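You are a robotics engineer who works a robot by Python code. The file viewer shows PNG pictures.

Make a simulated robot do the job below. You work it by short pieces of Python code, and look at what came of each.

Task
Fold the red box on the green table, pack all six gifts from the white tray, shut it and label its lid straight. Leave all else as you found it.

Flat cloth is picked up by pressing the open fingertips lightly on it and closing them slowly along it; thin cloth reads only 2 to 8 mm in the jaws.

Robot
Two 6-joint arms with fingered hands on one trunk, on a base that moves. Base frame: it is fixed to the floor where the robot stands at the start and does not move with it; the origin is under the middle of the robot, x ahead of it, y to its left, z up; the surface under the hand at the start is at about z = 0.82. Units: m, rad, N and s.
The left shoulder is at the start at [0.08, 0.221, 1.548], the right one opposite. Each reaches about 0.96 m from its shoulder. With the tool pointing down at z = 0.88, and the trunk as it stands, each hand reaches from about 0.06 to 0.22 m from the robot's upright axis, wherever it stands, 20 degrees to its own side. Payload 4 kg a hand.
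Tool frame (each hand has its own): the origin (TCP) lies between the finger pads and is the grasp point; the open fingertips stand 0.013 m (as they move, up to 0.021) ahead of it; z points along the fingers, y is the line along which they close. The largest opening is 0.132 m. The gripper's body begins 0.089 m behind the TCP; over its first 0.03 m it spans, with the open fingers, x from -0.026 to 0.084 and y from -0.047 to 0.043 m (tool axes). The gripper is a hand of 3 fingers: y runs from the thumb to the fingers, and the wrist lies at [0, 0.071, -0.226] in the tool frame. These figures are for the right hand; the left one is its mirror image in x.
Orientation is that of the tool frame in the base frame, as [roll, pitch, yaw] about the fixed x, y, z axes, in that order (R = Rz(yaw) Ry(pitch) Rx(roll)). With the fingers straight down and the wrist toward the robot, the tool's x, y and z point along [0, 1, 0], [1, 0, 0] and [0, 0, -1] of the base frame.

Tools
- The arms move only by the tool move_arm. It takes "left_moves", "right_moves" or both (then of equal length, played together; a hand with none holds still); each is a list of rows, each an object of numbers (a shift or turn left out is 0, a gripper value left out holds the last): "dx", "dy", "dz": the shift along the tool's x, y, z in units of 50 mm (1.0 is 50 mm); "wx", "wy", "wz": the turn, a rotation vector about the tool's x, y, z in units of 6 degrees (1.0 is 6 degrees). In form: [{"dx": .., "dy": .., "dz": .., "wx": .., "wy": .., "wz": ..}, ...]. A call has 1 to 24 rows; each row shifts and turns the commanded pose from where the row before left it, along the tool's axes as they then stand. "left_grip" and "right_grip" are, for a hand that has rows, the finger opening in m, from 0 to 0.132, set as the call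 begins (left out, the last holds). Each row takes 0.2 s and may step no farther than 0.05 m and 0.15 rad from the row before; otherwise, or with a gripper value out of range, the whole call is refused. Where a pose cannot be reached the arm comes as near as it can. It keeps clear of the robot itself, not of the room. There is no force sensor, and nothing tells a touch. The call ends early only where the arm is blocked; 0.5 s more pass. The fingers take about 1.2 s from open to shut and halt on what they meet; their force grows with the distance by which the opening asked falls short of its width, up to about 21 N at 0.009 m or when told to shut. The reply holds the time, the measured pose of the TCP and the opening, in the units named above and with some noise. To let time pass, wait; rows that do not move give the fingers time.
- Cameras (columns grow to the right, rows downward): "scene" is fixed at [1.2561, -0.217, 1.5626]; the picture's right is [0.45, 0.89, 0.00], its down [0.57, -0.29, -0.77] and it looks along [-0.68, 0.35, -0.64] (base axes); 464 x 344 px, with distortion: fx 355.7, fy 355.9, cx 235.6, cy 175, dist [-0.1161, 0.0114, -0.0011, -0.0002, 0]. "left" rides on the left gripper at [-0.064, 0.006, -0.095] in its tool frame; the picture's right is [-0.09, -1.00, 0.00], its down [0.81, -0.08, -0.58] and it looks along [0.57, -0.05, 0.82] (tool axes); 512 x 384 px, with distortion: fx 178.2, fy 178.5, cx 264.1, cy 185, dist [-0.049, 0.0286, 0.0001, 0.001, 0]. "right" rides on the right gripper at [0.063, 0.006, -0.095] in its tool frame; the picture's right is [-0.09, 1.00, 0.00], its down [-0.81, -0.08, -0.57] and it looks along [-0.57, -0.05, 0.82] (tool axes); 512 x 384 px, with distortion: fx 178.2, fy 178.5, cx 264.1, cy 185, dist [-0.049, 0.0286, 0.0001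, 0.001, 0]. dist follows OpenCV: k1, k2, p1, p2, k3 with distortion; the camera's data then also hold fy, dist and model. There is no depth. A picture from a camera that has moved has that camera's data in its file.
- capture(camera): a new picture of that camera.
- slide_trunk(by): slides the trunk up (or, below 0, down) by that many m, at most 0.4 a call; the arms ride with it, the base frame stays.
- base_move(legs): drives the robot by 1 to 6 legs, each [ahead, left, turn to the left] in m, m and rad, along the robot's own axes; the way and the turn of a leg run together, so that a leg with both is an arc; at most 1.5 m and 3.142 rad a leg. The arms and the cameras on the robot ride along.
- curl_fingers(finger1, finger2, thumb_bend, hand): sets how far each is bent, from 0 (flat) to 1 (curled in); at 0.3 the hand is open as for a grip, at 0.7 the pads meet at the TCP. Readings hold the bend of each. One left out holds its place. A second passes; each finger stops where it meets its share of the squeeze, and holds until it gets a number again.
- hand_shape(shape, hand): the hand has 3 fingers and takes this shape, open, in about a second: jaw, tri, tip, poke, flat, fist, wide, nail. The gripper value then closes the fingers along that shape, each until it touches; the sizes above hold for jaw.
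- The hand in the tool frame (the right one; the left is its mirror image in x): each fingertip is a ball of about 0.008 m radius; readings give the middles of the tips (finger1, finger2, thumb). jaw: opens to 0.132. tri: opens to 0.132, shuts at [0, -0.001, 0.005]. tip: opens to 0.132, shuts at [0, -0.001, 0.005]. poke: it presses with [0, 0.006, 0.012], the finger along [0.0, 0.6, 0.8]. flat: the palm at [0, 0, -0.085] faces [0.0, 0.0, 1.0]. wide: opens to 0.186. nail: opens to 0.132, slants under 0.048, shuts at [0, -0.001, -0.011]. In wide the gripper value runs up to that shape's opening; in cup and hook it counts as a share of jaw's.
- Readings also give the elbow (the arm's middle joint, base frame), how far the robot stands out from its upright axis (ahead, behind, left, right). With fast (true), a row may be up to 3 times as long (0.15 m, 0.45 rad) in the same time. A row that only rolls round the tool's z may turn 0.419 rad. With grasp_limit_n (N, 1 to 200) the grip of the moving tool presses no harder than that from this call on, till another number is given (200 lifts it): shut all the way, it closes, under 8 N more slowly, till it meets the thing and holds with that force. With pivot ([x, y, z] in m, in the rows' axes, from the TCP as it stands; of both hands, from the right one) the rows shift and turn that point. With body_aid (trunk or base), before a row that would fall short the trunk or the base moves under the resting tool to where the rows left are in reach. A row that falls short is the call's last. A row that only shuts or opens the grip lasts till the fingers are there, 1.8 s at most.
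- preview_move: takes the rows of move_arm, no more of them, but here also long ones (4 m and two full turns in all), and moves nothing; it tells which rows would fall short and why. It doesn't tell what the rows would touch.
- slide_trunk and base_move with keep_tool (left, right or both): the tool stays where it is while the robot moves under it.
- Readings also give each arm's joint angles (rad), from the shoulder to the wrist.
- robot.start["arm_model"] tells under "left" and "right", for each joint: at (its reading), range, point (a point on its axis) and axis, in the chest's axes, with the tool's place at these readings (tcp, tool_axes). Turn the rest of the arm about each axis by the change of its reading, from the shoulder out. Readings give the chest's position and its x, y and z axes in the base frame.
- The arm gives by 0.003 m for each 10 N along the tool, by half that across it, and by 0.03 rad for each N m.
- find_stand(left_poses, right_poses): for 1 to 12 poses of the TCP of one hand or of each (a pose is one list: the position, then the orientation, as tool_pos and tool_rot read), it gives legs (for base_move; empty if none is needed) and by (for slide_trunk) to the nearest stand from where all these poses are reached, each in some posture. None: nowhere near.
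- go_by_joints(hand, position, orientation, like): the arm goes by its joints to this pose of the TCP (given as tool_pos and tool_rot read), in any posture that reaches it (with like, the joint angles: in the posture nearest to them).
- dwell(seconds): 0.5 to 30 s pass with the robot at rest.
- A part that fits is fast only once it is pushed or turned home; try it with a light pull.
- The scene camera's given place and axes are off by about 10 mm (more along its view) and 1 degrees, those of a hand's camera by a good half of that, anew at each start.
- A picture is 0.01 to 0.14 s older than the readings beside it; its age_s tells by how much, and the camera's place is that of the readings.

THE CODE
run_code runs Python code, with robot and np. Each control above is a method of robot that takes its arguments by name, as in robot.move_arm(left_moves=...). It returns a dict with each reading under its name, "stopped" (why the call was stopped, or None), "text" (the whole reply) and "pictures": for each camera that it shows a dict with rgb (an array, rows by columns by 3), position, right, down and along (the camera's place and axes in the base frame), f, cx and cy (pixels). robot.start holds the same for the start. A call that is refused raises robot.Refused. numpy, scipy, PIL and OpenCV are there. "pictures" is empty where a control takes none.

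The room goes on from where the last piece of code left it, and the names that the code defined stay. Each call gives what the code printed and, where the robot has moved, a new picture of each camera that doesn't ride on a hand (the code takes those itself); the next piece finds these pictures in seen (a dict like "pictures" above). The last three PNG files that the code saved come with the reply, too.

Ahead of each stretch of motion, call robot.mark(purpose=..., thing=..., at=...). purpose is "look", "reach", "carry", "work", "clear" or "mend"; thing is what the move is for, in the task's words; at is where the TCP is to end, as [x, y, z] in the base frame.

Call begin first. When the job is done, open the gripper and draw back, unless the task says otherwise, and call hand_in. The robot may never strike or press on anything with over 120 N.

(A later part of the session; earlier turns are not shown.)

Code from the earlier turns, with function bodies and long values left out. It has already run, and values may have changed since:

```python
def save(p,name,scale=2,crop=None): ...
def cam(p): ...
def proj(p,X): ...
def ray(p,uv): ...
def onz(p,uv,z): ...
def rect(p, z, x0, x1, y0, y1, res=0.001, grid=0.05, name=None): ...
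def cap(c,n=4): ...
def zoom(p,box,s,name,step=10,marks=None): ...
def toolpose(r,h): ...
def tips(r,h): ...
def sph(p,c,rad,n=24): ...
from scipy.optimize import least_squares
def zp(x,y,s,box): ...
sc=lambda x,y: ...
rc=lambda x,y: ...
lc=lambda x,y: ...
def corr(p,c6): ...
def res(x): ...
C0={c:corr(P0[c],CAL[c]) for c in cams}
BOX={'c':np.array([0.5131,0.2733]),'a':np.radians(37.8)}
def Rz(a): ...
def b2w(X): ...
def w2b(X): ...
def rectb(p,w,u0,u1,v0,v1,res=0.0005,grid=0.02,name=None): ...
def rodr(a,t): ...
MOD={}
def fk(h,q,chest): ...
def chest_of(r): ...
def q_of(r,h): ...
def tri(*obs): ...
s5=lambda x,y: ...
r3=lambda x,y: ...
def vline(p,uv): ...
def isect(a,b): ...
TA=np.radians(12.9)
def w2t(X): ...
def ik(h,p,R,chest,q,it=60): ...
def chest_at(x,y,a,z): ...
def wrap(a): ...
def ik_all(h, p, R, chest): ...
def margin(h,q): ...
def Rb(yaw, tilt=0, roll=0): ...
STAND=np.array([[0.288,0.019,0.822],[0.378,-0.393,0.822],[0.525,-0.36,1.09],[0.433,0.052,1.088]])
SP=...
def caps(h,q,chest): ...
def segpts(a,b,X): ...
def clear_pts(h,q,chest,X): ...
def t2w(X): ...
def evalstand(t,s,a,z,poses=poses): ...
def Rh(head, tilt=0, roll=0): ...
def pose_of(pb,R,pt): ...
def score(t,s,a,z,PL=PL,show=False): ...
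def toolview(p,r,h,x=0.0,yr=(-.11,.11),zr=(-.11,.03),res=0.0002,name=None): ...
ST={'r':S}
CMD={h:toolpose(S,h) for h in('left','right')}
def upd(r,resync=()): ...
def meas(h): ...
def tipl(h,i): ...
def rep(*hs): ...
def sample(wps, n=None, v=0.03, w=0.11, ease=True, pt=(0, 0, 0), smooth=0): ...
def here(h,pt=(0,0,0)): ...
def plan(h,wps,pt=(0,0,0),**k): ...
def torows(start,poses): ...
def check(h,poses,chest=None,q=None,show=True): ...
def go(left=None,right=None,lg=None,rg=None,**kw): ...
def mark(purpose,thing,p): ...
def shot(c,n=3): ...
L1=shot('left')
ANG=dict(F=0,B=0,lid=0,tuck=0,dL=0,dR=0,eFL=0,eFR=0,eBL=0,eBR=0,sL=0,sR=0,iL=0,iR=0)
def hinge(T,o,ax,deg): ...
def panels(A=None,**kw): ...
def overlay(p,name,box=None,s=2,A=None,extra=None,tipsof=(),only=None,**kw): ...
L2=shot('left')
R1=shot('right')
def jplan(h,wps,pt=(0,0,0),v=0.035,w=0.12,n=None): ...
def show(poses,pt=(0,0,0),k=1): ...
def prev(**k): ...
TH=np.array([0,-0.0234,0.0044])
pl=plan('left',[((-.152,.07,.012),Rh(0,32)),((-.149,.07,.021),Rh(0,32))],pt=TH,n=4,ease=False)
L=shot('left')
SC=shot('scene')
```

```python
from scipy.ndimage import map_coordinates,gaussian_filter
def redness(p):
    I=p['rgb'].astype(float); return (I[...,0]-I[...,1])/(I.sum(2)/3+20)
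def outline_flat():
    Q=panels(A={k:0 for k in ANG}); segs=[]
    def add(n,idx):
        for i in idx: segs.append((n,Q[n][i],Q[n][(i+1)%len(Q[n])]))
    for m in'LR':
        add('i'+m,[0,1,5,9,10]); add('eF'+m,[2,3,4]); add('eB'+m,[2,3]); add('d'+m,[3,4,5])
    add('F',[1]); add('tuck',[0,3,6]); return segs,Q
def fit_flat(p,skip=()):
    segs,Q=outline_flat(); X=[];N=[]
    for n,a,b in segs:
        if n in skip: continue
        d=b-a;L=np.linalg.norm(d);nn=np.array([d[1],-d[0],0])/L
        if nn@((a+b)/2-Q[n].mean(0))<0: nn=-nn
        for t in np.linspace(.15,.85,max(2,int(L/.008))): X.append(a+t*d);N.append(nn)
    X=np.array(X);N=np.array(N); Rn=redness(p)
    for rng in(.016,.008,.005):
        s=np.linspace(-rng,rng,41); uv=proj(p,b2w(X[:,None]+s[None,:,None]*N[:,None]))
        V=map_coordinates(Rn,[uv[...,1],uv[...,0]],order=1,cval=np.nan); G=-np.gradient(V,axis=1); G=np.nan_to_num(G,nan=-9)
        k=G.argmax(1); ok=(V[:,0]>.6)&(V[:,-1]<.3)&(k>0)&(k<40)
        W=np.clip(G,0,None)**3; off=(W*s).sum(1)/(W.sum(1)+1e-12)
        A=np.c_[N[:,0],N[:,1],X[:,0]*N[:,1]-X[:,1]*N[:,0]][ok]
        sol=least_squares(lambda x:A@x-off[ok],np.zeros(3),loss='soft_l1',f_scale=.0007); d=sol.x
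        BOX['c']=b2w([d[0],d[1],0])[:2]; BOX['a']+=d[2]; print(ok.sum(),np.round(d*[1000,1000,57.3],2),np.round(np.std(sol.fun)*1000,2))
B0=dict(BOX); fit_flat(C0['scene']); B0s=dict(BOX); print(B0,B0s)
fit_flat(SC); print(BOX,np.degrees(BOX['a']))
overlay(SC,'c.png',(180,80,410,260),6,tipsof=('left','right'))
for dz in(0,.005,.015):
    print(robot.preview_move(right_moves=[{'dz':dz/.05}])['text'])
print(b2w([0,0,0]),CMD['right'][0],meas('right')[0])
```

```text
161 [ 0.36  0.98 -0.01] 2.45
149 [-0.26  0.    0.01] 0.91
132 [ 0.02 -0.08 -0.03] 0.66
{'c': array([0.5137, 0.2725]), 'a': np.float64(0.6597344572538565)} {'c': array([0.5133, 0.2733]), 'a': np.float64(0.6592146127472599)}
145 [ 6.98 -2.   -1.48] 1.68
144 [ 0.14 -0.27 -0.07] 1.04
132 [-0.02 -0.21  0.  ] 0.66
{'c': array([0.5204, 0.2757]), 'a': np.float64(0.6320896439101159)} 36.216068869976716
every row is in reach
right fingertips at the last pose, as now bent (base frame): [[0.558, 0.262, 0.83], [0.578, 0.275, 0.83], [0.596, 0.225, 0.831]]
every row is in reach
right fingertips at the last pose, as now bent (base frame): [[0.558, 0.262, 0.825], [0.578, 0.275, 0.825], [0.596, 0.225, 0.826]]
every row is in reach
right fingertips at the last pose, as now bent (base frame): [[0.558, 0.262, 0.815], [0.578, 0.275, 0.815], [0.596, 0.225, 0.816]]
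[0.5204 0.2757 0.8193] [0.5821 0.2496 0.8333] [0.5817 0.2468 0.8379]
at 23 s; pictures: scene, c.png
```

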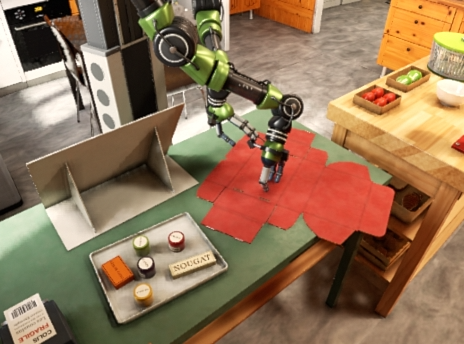

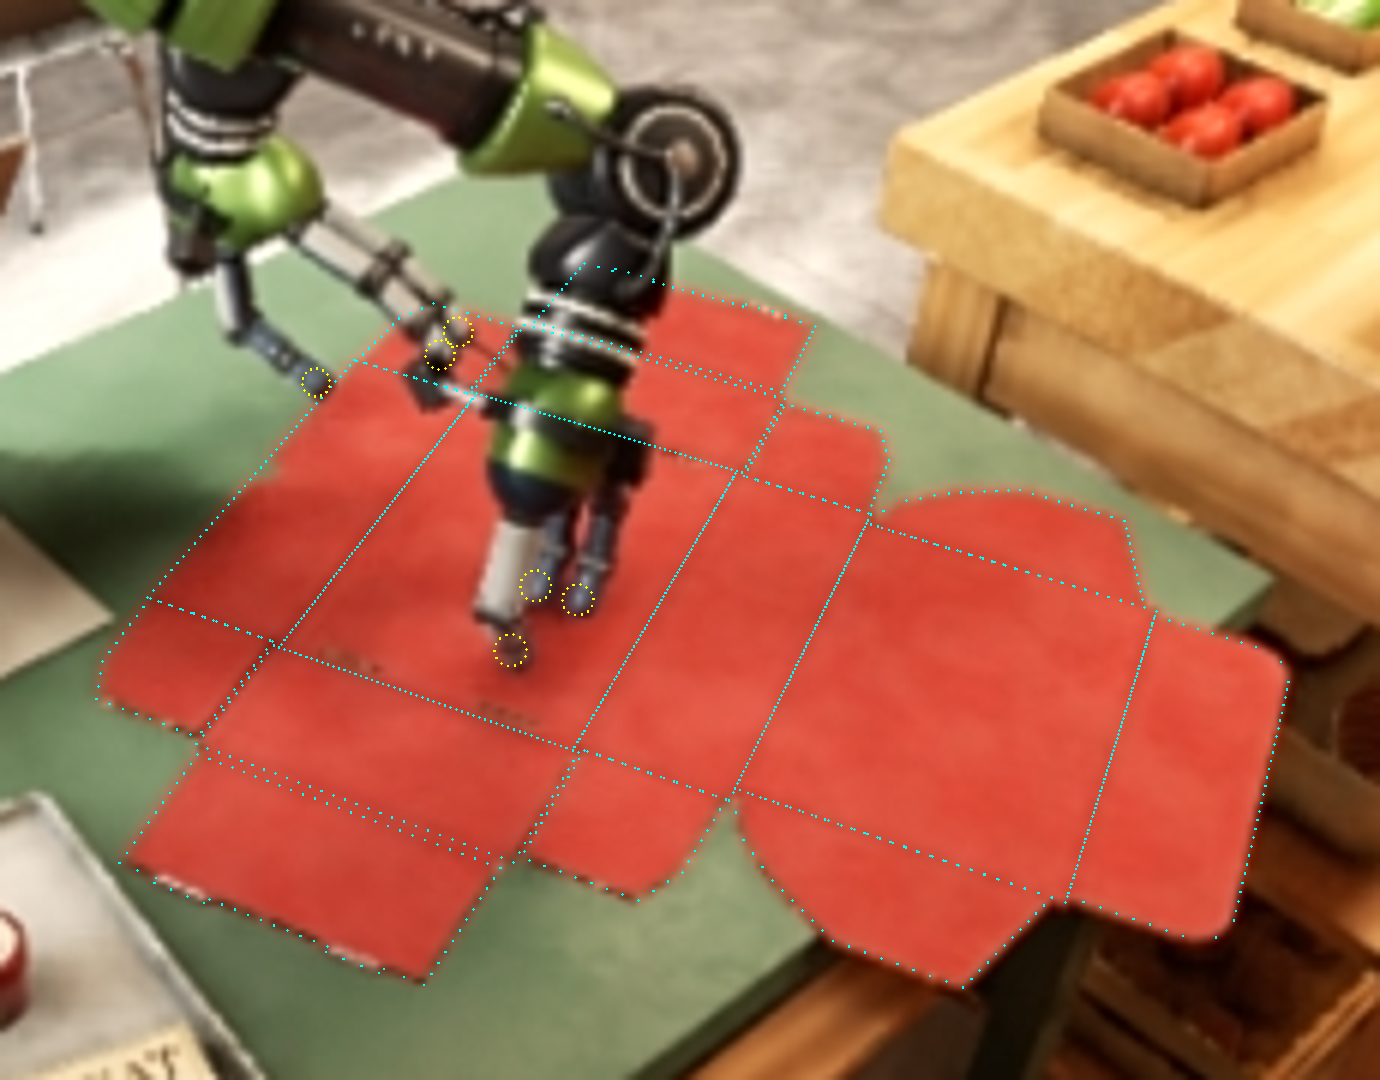

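```python
zoom(L2,(380,170,512,384),5,'a.png')
zoom(L1,(0,70,240,330),5,'b.png')
# instruction board face, as seen at a grazing angle from the right hand
e1=(STAND[1]-STAND[0]);e2=STAND[3]-STAND[0]
a,b=np.meshgrid(np.linspace(0,1,840),np.linspace(1,0,600)); X=STAND[0]+a[...,None]*e1+b[...,None]*e2
print('cam side of board',(R1['position']-STAND[0])@np.cross(e1,e2)/np.linalg.norm(np.cross(e1,e2)))
zoom(R1,(0,180,120,384),5,'c.png')
```

```text
cam side of board -0.1743186543554669
at 23 s; pictures: a.png, b.png, c.png
```

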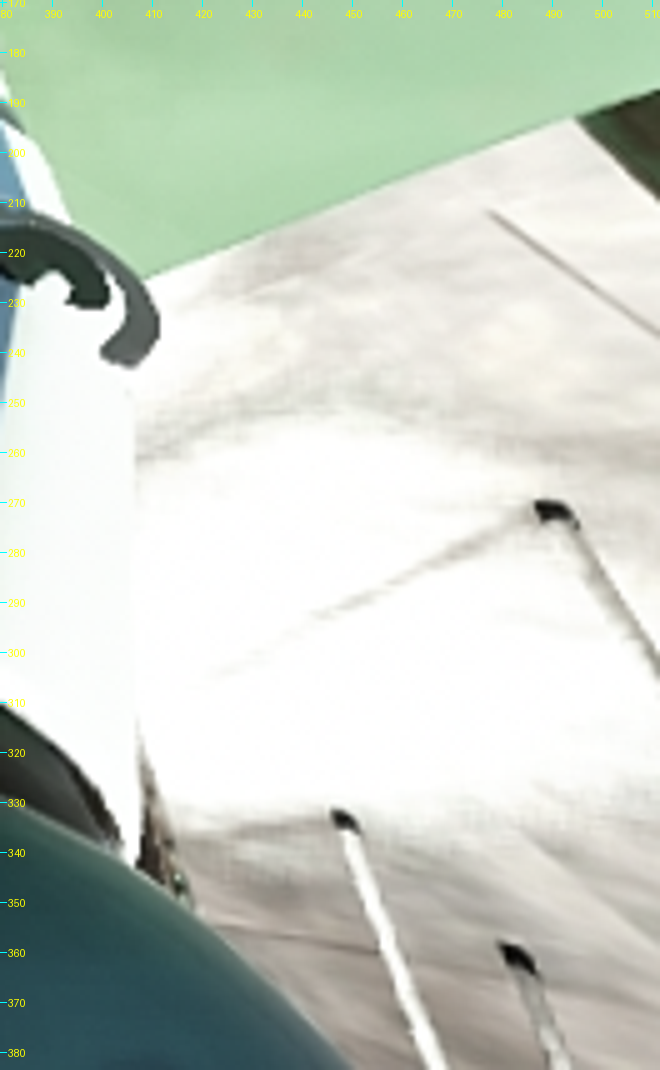

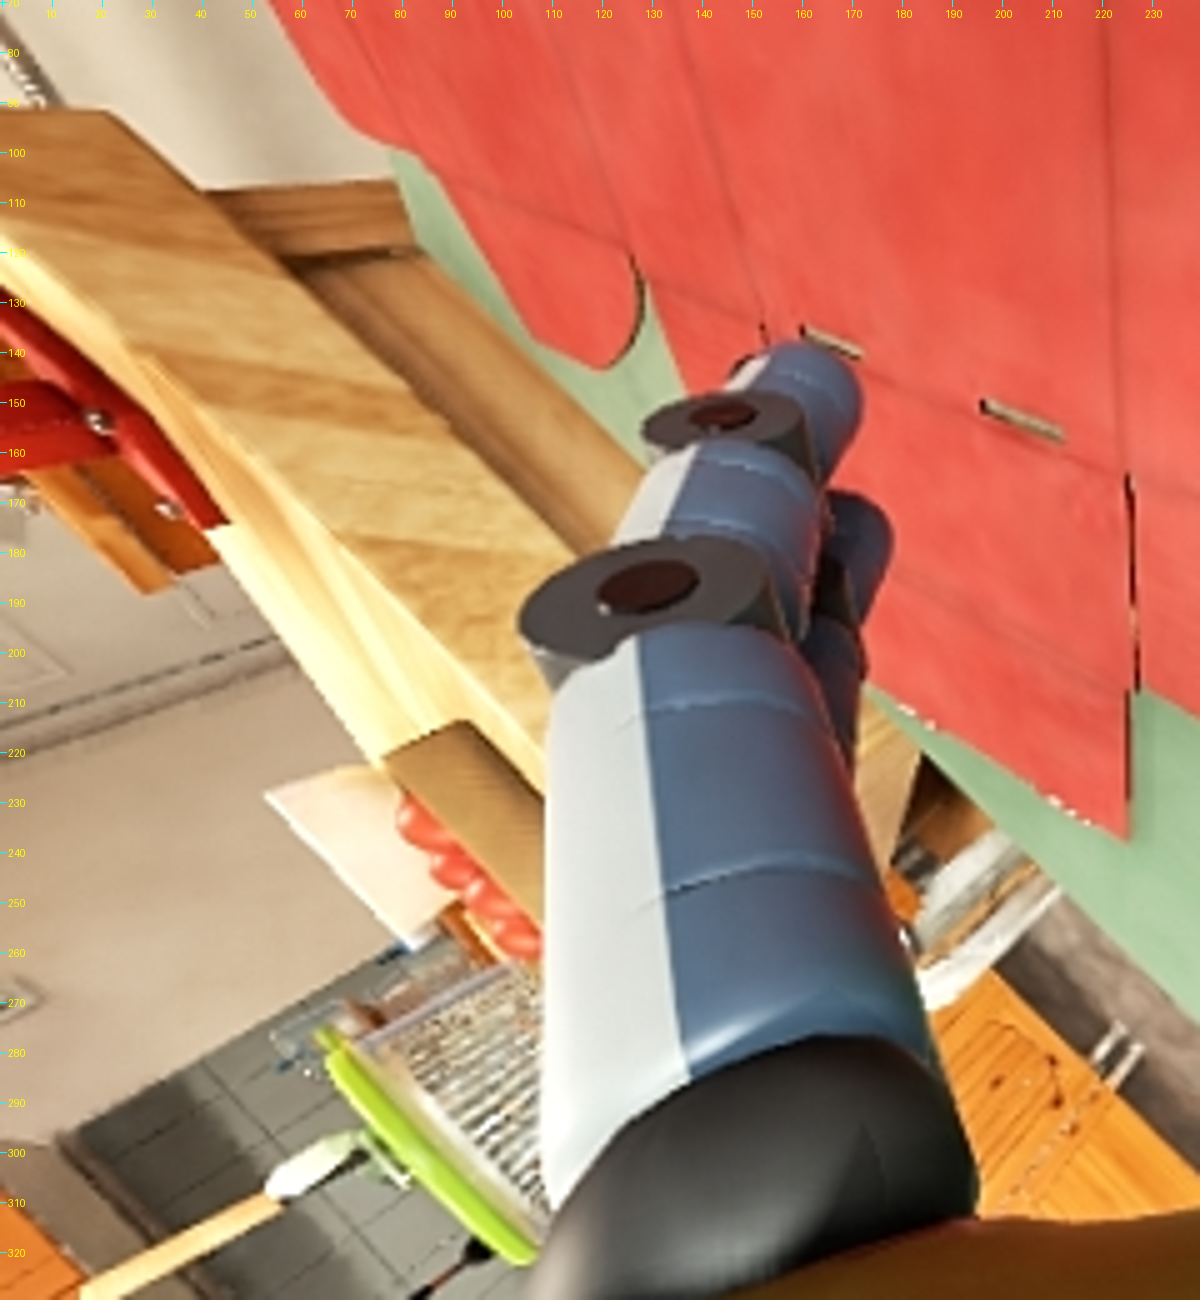

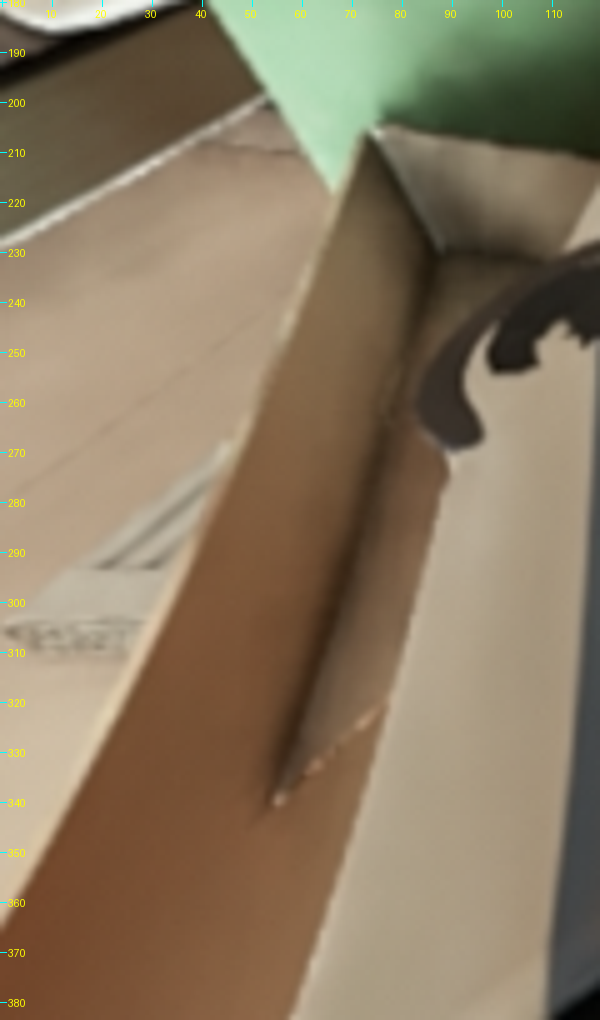

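```python
cn=zp(893,135,6,(180,80))
for uv in [(318,247),(319,244)]: 
    X,e=tri((SC,cn),(C0['left'],uv)); print('corner',w2t(X),e)
def plane(p,a,b):
    c,d=ray(p,[a,b]); n=np.cross(d[0],d[1]); n/=np.linalg.norm(n); return n,n@c
pl_=[plane(SC,(338.3,110.8),(463.5,170.8)),plane(L1,(0,115.5),(108,228)),plane(C0['left'],(20,271),(316,245))]
for t in(.5,.8):
    A=np.array([n for n,_ in pl_]+[t2w([1,0,0])]); b=np.array([d for _,d in pl_]+[t]); X=np.linalg.lstsq(A,b,rcond=None)[0]; print('edge',w2t(X),A@X-b)
zi=X[2]
print('tomato box foot',w2t(onz(SC,[zp(1042,135,6,(180,80)),zp(1205,202,6,(180,80))],zi)))
print('chair feet',w2t(onz(L2,[(490,271.5),(448,333),(483,360)],0)), w2t(onz(SC,[(78,121),(83,108),(185,118),(171,112)],0)))
for z in(.05,.2,.3):
    Q=onz(L1,[(448,213),(460,216),(475,218),(493,217.5)],z); print(z,Q[:,:2].tolist(),np.linalg.norm(Q[:,:2],axis=1))
zoom(L1,(420,170,512,260),10,'a.png')
```

```text
corner [0.4982 0.5355 0.913 ] 0.0007
corner [0.4964 0.5371 0.9102] 0.0009
edge [0.5002 0.4938 0.9315] [-0.0082 -0.0009 -0.0074  0.0002]
edge [0.8001 0.5211 0.9199] [-0.0036 -0.0004 -0.0032  0.0001]
tomato box foot [[0.5641 0.5991 0.9199]
 [0.6751 0.611  0.9199]]
chair feet [[-0.6478  0.3975  0.    ]
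 [-1.0394  0.8489  0.    ]
 [-1.2133  0.8261  0.    ]] [[-1.587   0.1067  0.    ]
 [-1.7719  0.222   0.    ]
 [-1.0391  0.825   0.    ]
 [-1.1977  0.7868  0.    ]]
0.05 [[-0.3282403760407128, 0.2349356832933312], [-0.3555688640248604, 0.2083748139535696], [-0.3788540421924697, 0.17450497899139167], [-0.39047689963810345, 0.13302515781417837]] [0.4037 0.4121 0.4171 0.4125]
0.2 [[-0.2226825532947076, 0.21877412129099633], [-0.2456335071408216, 0.19646782733565057], [-0.26518881696013324, 0.16802333309786632], [-0.27494990088652665, 0.13318783609065873]] [0.3122 0.3145 0.3139 0.3055]
0.3 [[-0.15231067146403737, 0.2079997466227731], [-0.17234326921812898, 0.18852983625703787], [-0.18941200013857545, 0.16370223583551607], [-0.19793190171880876, 0.13329628827497897]] [0.2578 0.2554 0.2504 0.2386]
at 23 s; pictures: a.png
```

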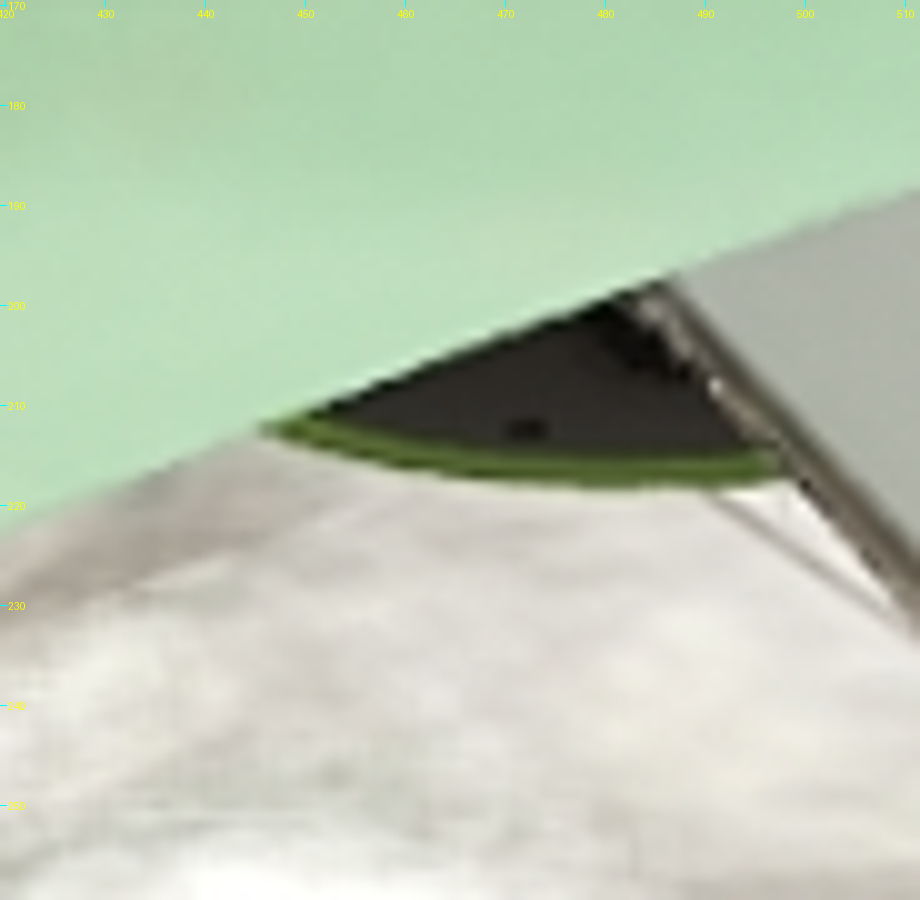

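```python
def twolink(b,t,L1,L2,side):
    b=np.array(b);t=np.array(t);d=t[1:]-b[1:];D=min(np.linalg.norm(d),L1+L2-1e-4);a=(L1*L1-L2*L2+D*D)/(2*D);hh=np.sqrt(max(L1*L1-a*a,0));e=d/np.linalg.norm(d)
    return np.r_[t[0],b[1:]+a*e+side*hh*np.array([e[1],-e[0]])]
def handcaps(h,p,R,ty=-.0234,fy=.074):
    s=1 if h=='right' else -1; T=lambda v:p+R@np.array(v); out={}
    b=[0,-.032,-.085];t=[0,ty,.0044];k=twolink(b,t,.0495,.0505,-1)
    out['th1']=(T(b),T(k),.012);out['th2']=(T(k),T(t),.009)
    for i,x in enumerate((.012,-.012)):
        b=[x,.029,-.085];t=[x,fy,.005];k=twolink(b,t,.053,.049,1); out['f%da'%i]=(T(b),T(k),.012);out['f%db'%i]=(T(k),T(t),.009)
    out['palm']=(T([0,-.018,-.113]),T([0,.016,-.113]),.031); out['neck']=(T([0,0,-.13]),T([0,.04,-.19]),.038); out['wrist']=(T([0,.0707,-.2256]),T([0,.07,-.225]),.06)
    out['cam']=(T([s*.03,.006,-.118]),T([s*.068,.006,-.103]),.018); out['pack']=(T([-s*.032,-.01,-.125]),T([-s*.032,.01,-.125]),.018)
    return out
from matplotlib.path import Path as MP
def cloud(Q,step=.005):
    o=Q[0];e1=Q[1]-Q[0];e1=e1/np.linalg.norm(e1);n=np.cross(e1,Q[-1]-Q[0]);n/=np.linalg.norm(n);e2=np.cross(n,e1);P2=np.c_[(Q-o)@e1,(Q-o)@e2]
    g=np.stack(np.meshgrid(np.arange(P2[:,0].min(),P2[:,0].max(),step),np.arange(P2[:,1].min(),P2[:,1].max(),step)),-1).reshape(-1,2); g=g[MP(P2).contains_points(g)]
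    E=np.vstack([np.linspace(a,b,max(2,int(np.linalg.norm(b-a)/step)+1)) for a,b in zip(Q,np.roll(Q,-1,0))])
    return np.vstack([o+g[:,:1]*e1+g[:,1:]*e2,E])
def boxclear(hc,thr=.012,only=None,**kw):
    out=[]
    for n,Q in panels(**kw).items():
        if only and n not in only: continue
        X=b2w(cloud(Q))
        for k,(a,b,r) in hc.items():
            d=segpts(a,b,X)-r
            if d<thr: out.append((k,n,int(round(d*1000))))
    return out
NOW=dict(BOX)
def setbox(t,s,rel): BOX['c']=t2w([t,s,0])[:2]; BOX['a']=TA+np.radians(rel)
setbox(.565,.18,0)
def lidpt(th,r=.254,v=-.08,off=.010):
    a=np.radians(th); return (.081+r*np.cos(a)+off*np.sin(a),v,r*np.sin(a)-off*np.cos(a))
res_=[]
for tr in(.158,.2,.24):
 for sr in(0,.07):
  for hd in(30,40):
   for z in(1.4,1.44,1.48,1.52,1.56):
    X=t2w([tr,sr,0]); ch=chest_at(X[0],X[1],np.radians(hd),z); mm=9;cc=9
    for th in(-3,20,45,70,90,110,125):
        sol=ik_all('right',*pose_of(lidpt(th),Rh(80,42),TH),ch)
        if not sol: mm=-1;break
        mm=min(mm,margin('right',sol[1])); cc=min(cc,clear_pts('right',sol[1],ch,SP))
    if mm>0: res_.append((round(cc,3),round(mm,2),tr,sr,hd,z))
for r in sorted(res_,reverse=True)[:15]: print(r)
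for th in(0,30,60,75,90,105,125): print(th,boxclear(handcaps('right',*pose_of(lidpt(th),Rh(80,42),TH),fy=.095),B=th))
BOX.update(NOW)
```

```text
Traceback (most recent call last):
  File "code30", line 14, in <module>
    from matplotlib.path import Path as MP
ModuleNotFoundError: No module named 'matplotlib'
at 23 s; pictures: none, as the robot has not moved
```

```python
def cloud(Q,step=.005):
    o=Q[0];e1=Q[1]-Q[0];e1=e1/np.linalg.norm(e1);n=np.cross(e1,Q[-1]-Q[0]);n/=np.linalg.norm(n);e2=np.cross(n,e1);P2=np.c_[(Q-o)@e1,(Q-o)@e2]
    g=np.stack(np.meshgrid(np.arange(P2[:,0].min(),P2[:,0].max(),step),np.arange(P2[:,1].min(),P2[:,1].max(),step)),-1).reshape(-1,2)
    ins=np.zeros(len(g),bool)
    for a,b in zip(P2,np.roll(P2,-1,0)):
        if abs(a[1]-b[1])>1e-9: ins^=((a[1]>g[:,1])!=(b[1]>g[:,1]))&(g[:,0]<(b[0]-a[0])*(g[:,1]-a[1])/(b[1]-a[1])+a[0])
    g=g[ins]
    E=np.vstack([np.linspace(a,b,max(2,int(np.linalg.norm(b-a)/step)+1)) for a,b in zip(Q,np.roll(Q,-1,0))])
    return np.vstack([o+g[:,:1]*e1+g[:,1:]*e2,E])
def boxclear(hc,thr=.012,only=None,**kw):
    out=[]
    for n,Q in panels(**kw).items():
        if only and n not in only: continue
        X=b2w(cloud(Q))
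        for k,(a,b,r) in hc.items():
            d=segpts(a,b,X)-r
            if d<thr: out.append((k,n,int(round(d*1000))))
    return out
NOW=dict(BOX)
def setbox(t,s,rel): BOX['c']=t2w([t,s,0])[:2]; BOX['a']=TA+np.radians(rel)
setbox(.565,.18,0)
def lidpt(th,r=.254,v=-.08,off=.010):
    a=np.radians(th); return (.081+r*np.cos(a)+off*np.sin(a),v,r*np.sin(a)-off*np.cos(a))
res_=[]
for tr in(.158,.2,.24):
 for sr in(0,.07):
  for hd in(30,40):
   for z in(1.4,1.44,1.48,1.52,1.56):
    X=t2w([tr,sr,0]); ch=chest_at(X[0],X[1],np.radians(hd),z); mm=9;cc=9
    for th in(-3,20,45,70,90,110,125):
        sol=ik_all('right',*pose_of(lidpt(th),Rh(80,42),TH),ch)
        if not sol: mm=-1;break
        mm=min(mm,margin('right',sol[1])); cc=min(cc,clear_pts('right',sol[1],ch,SP))
    if mm>0: res_.append((round(float(cc),3),round(float(mm),2),tr,sr,hd,z))
for r in sorted(res_,reverse=True)[:25]: print(r)
for th in(0,30,60,75,90,105,125): print(th,boxclear(handcaps('right',*pose_of(lidpt(th),Rh(80,42),TH),fy=.095),B=th))
BOX.update(NOW)
```

```text
0 [('th1', 'lid', 4), ('th2', 'lid', -1), ('th1', 'tuck', 7), ('th2', 'tuck', -6), ('th1', 'dR', 4), ('th2', 'dR', 5)]
30 [('th1', 'lid', 8), ('th2', 'lid', 4), ('th1', 'tuck', 8), ('th2', 'tuck', -7), ('th2', 'dR', 11)]
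60 [('th2', 'lid', 7), ('th1', 'tuck', 7), ('th2', 'tuck', -7)]
75 [('th2', 'lid', 7), ('th1', 'tuck', 7), ('th2', 'tuck', -6), ('f0b', 'tuck', 8)]
90 [('th2', 'lid', 7), ('th1', 'tuck', 7), ('th2', 'tuck', -4)]
105 [('th2', 'lid', 7), ('th1', 'tuck', 7), ('th2', 'tuck', -2)]
125 [('th2', 'lid', 7), ('th1', 'tuck', 10), ('th2', 'tuck', 1)]
at 23 s; pictures: none, as the robot has not moved
```

```python
setbox(.565,.18,0)
X=t2w([.24,0,0]); ch=chest_at(X[0],X[1],np.radians(30),1.44)
for th in(-3,20,45,70,90,110,125):
    p,R=pose_of(lidpt(th),Rh(80,42),TH); sol=ik_all('right',p,R,ch); print(th,w2t(p+R@[0,.0707,-.2256]),np.round(sol,2).tolist(), clear_pts('right',sol[1],ch,SP) if sol else None)
print(w2t(fk('right',MOD['right']['q0'],ch)[2][1]))
BOX.update(NOW)
```

```text
-3 [0.8845 0.0173 1.0299] [[-0.09, 0.5, 0.88, -3.11, 1.37, 2.13], [-0.09, 0.5, 0.88, 0.03, -1.37, -1.02]] 0.07977973739082514
20 [0.8735 0.0173 1.1307] [[-0.1, 0.43, 1.3, -3.11, 1.71, 2.14], [-0.1, 0.43, 1.3, 0.03, -1.71, -1.0]] 0.05248026889882446
45 [0.8181 0.0173 1.2257] [[-0.14, 0.34, 1.71, -3.11, 2.04, 2.2], [-0.14, 0.34, 1.71, 0.03, -2.04, -0.94]] 0.020767143016748944
70 [0.7277 0.0173 1.2885] [[-0.23, 0.24, 2.08, -3.11, 2.29, 2.3], [-0.23, 0.24, 2.08, 0.04, -2.29, -0.84]] -0.022690459363576276
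90 [0.6414 0.0173 1.3072] [[-0.37, 0.11, 2.32, -3.11, 2.41, 2.44], [-0.37, 0.11, 2.32, 0.03, -2.41, -0.7]] -0.05422937761705203
110 [0.5539 0.0173 1.2953] [[-0.57, -0.06, 2.48, -3.12, 2.39, 2.63], [-0.57, -0.06, 2.48, 0.03, -2.39, -0.51]] -0.05258693098761439
125 [0.4939 0.0173 1.267 ] [[-0.77, -0.22, 2.53, -3.13, 2.27, 2.82], [-0.77, -0.22, 2.53, 0.01, -2.27, -0.32]] -0.03425809486408956
[ 0.3807 -0.1874  1.4402]
at 23 s; pictures: none, as the robot has not moved
```

```python
import re,ast
def internal(h):
    t=robot.preview_move(**{h+'_moves':[{'dz':0.0}]})['text']; F=np.array(ast.literal_eval(t.split('(base frame):')[1].strip().split('\n')[0]))
    mine=CMD[h][0]+np.array(ST['r'][h+'_fingertips'])@CMD[h][1].T
    return (F-mine).mean(0)
print(internal('left'),internal('right'))
TH=np.array([0,-0.022,0.0044])
pl=plan('left',[((-.11,.078,.035),Rh(-12,40)),((-.058,.085,.028),Rh(-30,50)),((-.055,.085,.007),Rh(-30,50))],pt=TH,smooth=1); ql=check('left',pl); prev(left=pl); show(pl,TH)
def carry_path(states,start,n):
    # rigid slide of hand poses with the box through table-frame states (t,s,rel)
    c0=np.r_[BOX['c'],0];a0=BOX['a']; S_=[np.r_[w2t(c0)[:2],np.degrees(a0-TA)]]+[np.array(x,float) for x in states]; S_=np.array(S_)
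    d=np.r_[0,np.cumsum(np.linalg.norm(np.diff(S_*[1,1,.002],axis=0),axis=1))]; wt=np.ones(n);wt[[0,-1]]=.4;wt[[1,-2]]=.8; T=np.cumsum(wt)/wt.sum()*d[-1]; out=[]
    for x in T:
        t,s,rel=[np.interp(x,d,S_[:,k]) for k in range(3)]; Rr=Rz(TA+np.radians(rel)-a0); out.append((t2w([t,s,0])+Rr@(start[0]-c0),Rr@start[1]))
    return out
print(w2t(np.r_[BOX['c'],0]),np.degrees(BOX['a']-TA))
pr0=(CMD['right'][0]-[0,0,.0025],CMD['right'][1])
states=[(.572,.175,14),(.567,.18,0)]
dl=carry_path(states,pl[-1],12); dr=carry_path(states,pr0,12); check('left',dl,q=ql); check('right',dr)
for t,s,rel in[(.571,.164,19),(.572,.175,14),(.57,.178,7),(.567,.18,0)]:
    setbox(t,s,rel); Q=w2t(b2w(np.vstack([cloud(q) for q in panels().values()])))
    st=Q[Q[:,0]<.476]; print(rel,'min s beside stand %.3f'%st[:,1].min(),'min s %.3f max s %.3f'%(Q[:,1].min(),Q[:,1].max()),Q[Q[:,1].argmin()])
BOX.update(NOW); print(w2t(np.array([[0.5815,-0.0212,0],[0.79,0.005,0],[.472,.061,0]])))
```

```text
[ 0.0004 -0.0011  0.0006] [-0.0004 -0.0024  0.0016]
left 8 rows: ik err 0.0000 margin 0.64 max step 0.18 stand clear 0.114 (row 0) min|q6| 0.99 end q [-0.36 -0.36  1.52  0.01 -0.99 -0.06]
every row is in reach
left 
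[[-147, 70, 25], [-132, 73, 29], [-115, 77, 32], [-98, 79, 33], [-83, 82, 31], [-68, 84, 27], [-59, 85, 19], [-55, 85, 7]]
[0.5688 0.1525 0.    ] 23.31606886997672
left 12 rows: ik err 0.0000 margin 0.79 max step 0.09 stand clear 0.188 (row 0) min|q6| 0.99 end q [ 0.05 -0.22  1.41  0.15 -1.09 -0.94]
right 12 rows: ik err 0.0000 margin 0.34 max step 0.13 stand clear 0.094 (row 0) min|q6| 1.47 end q [-0.59  0.54  0.44 -0.38 -1.58 -0.5 ]
19 min s beside stand -0.038 min s -0.134 max s 0.462 [ 0.5915 -0.1335  0.8202]
14 min s beside stand -0.045 min s -0.123 max s 0.473 [ 0.5665 -0.1232  0.8202]
7 min s beside stand -0.038 min s -0.118 max s 0.474 [ 0.5489 -0.1178  0.8202]
0 min s beside stand -0.020 min s -0.111 max s 0.471 [ 0.598  -0.111   0.8202]
[[ 0.5621 -0.1505  0.    ]
 [ 0.7712 -0.1715  0.    ]
 [ 0.4737 -0.0459  0.    ]]
at 23 s; pictures: scene
```

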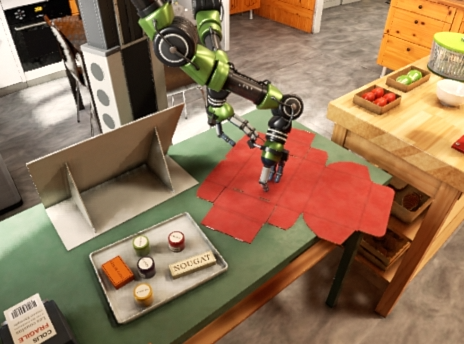

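```python
mark('reach','red box: press on its floor to slide it',pl[-1][0])
go(left=pl,right=[CMD['right']]*(len(pl)-2)+[pr0]*2); rep()
states=[(.576,.186,16),(.567,.184,0)]
dl=carry_path(states,CMD['left'],13); dr=carry_path(states,CMD['right'],13); check('left',dl); check('right',dr); prev(left=dl,right=dr); prev(right=dr)
L=shot('left'); overlay(L,'a.png',(100,60,420,260),4,tipsof=('left',))
```

```text
left tcp(box) [-46.7  78.1  29. ] err [-1.1 -1.5  2.3] [ 0.  -0.2  0.1] open 0.079 bend [0.3, 0.3, 0.62] q [-0.38 -0.37  1.54  0.01 -0.99 -0.04]
    tips(box) [[-8.3, 42.2, 82.5], [4.3, 63.3, 82.8], [-55.9, 83.5, 12.2]] local [[-11.9, 74.0, 5.0], [12.7, 74.4, 5.1], [0.0, -19.7, 2.6]]
right tcp(box) [ 32.4 -59.3  18.6] err [-2.  -1.8  7.1] [-0.2 -0.2 -0.1] open 0.035 bend [0.6, 0.59, 0.59] q [-0.58  0.4   0.71 -0.59 -1.52 -0.87]
    tips(box) [[22.1, -33.4, 13.4], [46.0, -34.1, 13.9], [30.4, -85.4, 14.7]] local [[11.8, 25.2, 5.1], [-12.1, 25.9, 4.7], [0.4, -26.2, 4.0]]
t 25.6 chest [0.154, 0.0374, 1.5793] base [0.1539, 0.0348, 0.528]
left 13 rows: ik err 0.0000 margin 0.80 max step 0.09 stand clear 0.188 (row 0) min|q6| 0.99 end q [ 0.06 -0.21  1.41  0.15 -1.09 -0.95]
right 13 rows: ik err 0.0064 margin 0.04 max step 0.18 stand clear 0.096 (row 0) min|q6| 1.33 end q [-0.59  0.72  0.07 -0.38 -1.41 -0.43]
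every row is in reach
left 
every row is in reach
right
at 26 s; pictures: scene, a.png
```

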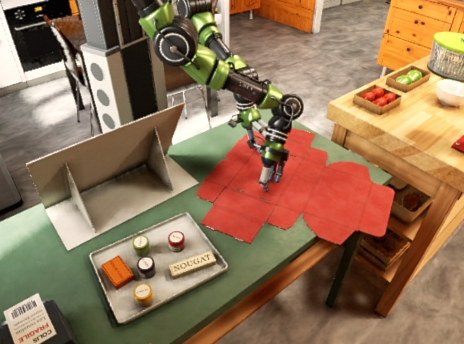

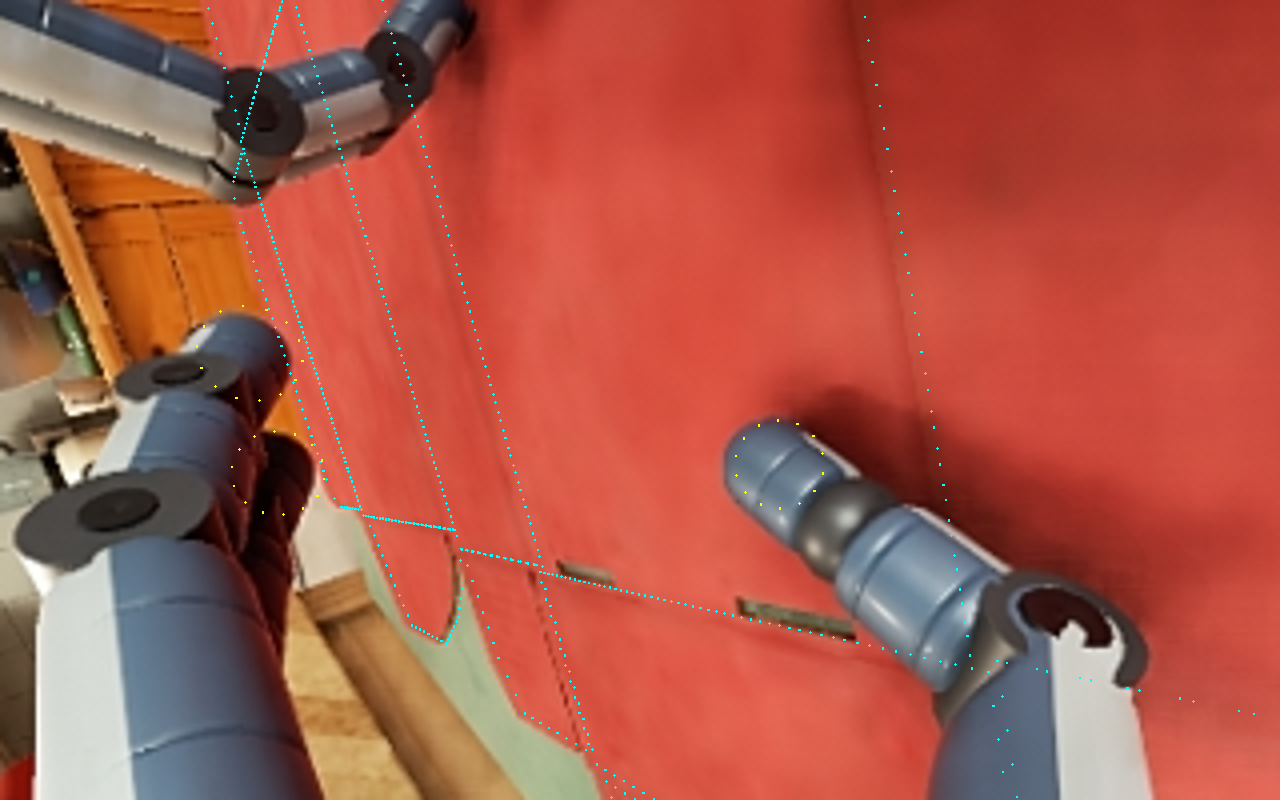

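```python
mark('carry','red box: slide it square to the table',dl[-1][0])
go(left=dl,right=dr); setbox(.567,.184,0); rep()
SC=shot('scene'); fit_flat(SC); print(w2t(np.r_[BOX['c'],0]),np.degrees(BOX['a']-TA))
overlay(SC,'c.png',(180,80,410,290),5,tipsof=('left','right'))
```

```text
left tcp(box) [-43.6  79.1  30.6] err [ 2.1 -0.5  3.9] [-0. -0.  0.] open 0.0795 bend [0.3, 0.3, 0.64] q [ 0.04 -0.23  1.43  0.15 -1.1  -0.93]
    tips(box) [[-5.0, 43.1, 84.1], [7.6, 64.3, 84.4], [-51.8, 83.6, 12.8]] local [[-11.9, 74.0, 5.0], [12.7, 74.4, 5.1], [-0.2, -19.7, 4.2]]
right tcp(box) [ 37.9 -55.6  17.4] err [3.5 1.9 5.9] [ 1.2 -0.5 -0.5] open 0.0367 bend [0.56, 0.58, 0.59] q [-0.59  0.48  0.57 -0.38 -1.63 -0.52]
    tips(box) [[27.8, -23.1, 11.5], [51.5, -28.0, 12.4], [35.7, -81.0, 13.0]] local [[12.3, 31.6, 6.5], [-11.6, 28.3, 5.7], [0.5, -25.6, 3.8]]
t 28.9 chest [0.1551, 0.0377, 1.5795] base [0.1539, 0.0349, 0.528]
24 [-0.32 -0.04  0.47] 6.41
12 [ 0.7  -1.82  0.01] 2.24
7 [0.38 0.1  0.07] 0.96
[0.5678 0.1823 0.    ] 0.5470403851595851
at 29 s; pictures: scene, c.png
```

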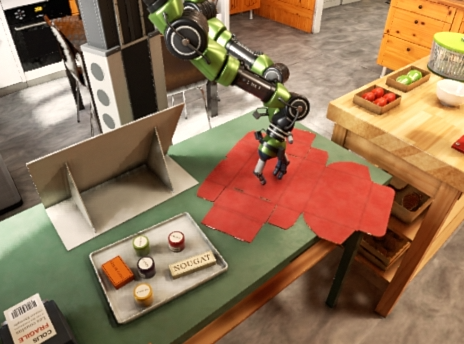

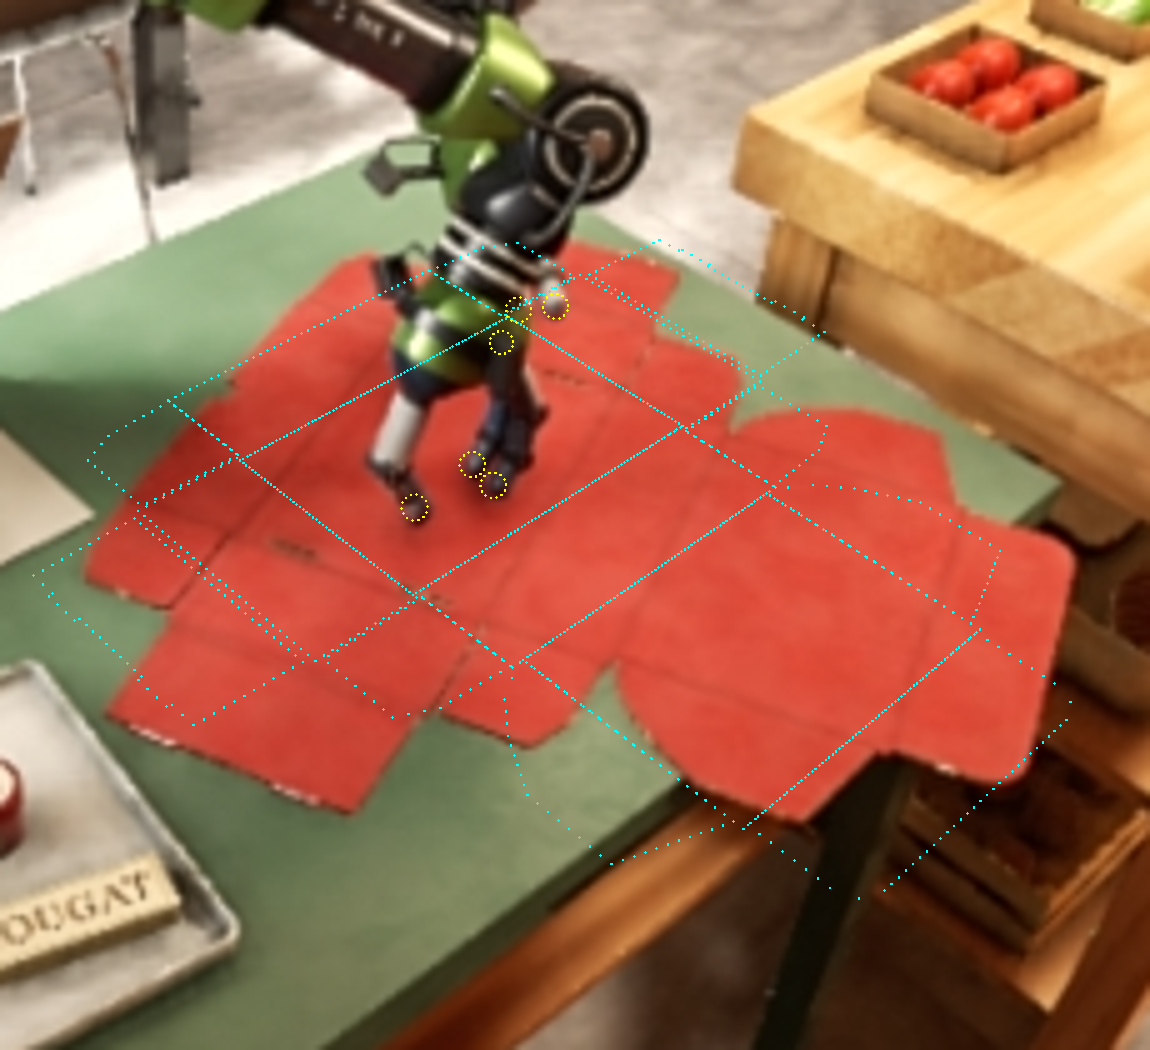

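```python
BOX.update(NOW); fit_flat(SC); NOW=dict(BOX); print(w2t(np.r_[BOX['c'],0]),np.degrees(BOX['a']-TA)); rep()
print(ST['r']['left_shape'])
zoom(L,(160,60,240,110),14,'a.png')
R=shot('right'); save(R,'b.png',2)
L=shot('left'); save(L,'c.png',2)
```

```text
162 [ 1.19  1.95 -0.25] 2.11
147 [-0.1  -0.05 -0.03] 1.07
133 [-0.07 -0.09  0.01] 0.61
[0.569  0.1546 0.    ] 23.048539423402495
left tcp(box) [  0.6 117.6  30.6] err [ 1.7 -1.3  3.9] [-0. -0.  0.] open 0.0795 bend [0.3, 0.3, 0.64] q [ 0.04 -0.23  1.43  0.15 -1.1  -0.93]
    tips(box) [[21.9, 69.5, 84.1], [41.8, 84.0, 84.4], [-5.3, 125.1, 12.8]] local [[-11.9, 74.0, 5.0], [12.7, 74.4, 5.1], [-0.2, -19.7, 4.2]]
right tcp(box) [ 22.8 -38.2  17.4] err [4.  0.3 5.9] [ 0.9 -0.9 -0.5] open 0.0367 bend [0.56, 0.58, 0.59] q [-0.59  0.48  0.57 -0.38 -1.63 -0.52]
    tips(box) [[26.2, -4.4, 11.5], [46.0, -18.1, 12.4], [10.8, -60.7, 13.0]] local [[12.3, 31.6, 6.5], [-11.6, 28.3, 5.7], [0.5, -25.6, 3.8]]
t 28.9 chest [0.1551, 0.0377, 1.5795] base [0.1539, 0.0349, 0.528]
fingers
at 29 s; pictures: a.png, b.png, c.png
```

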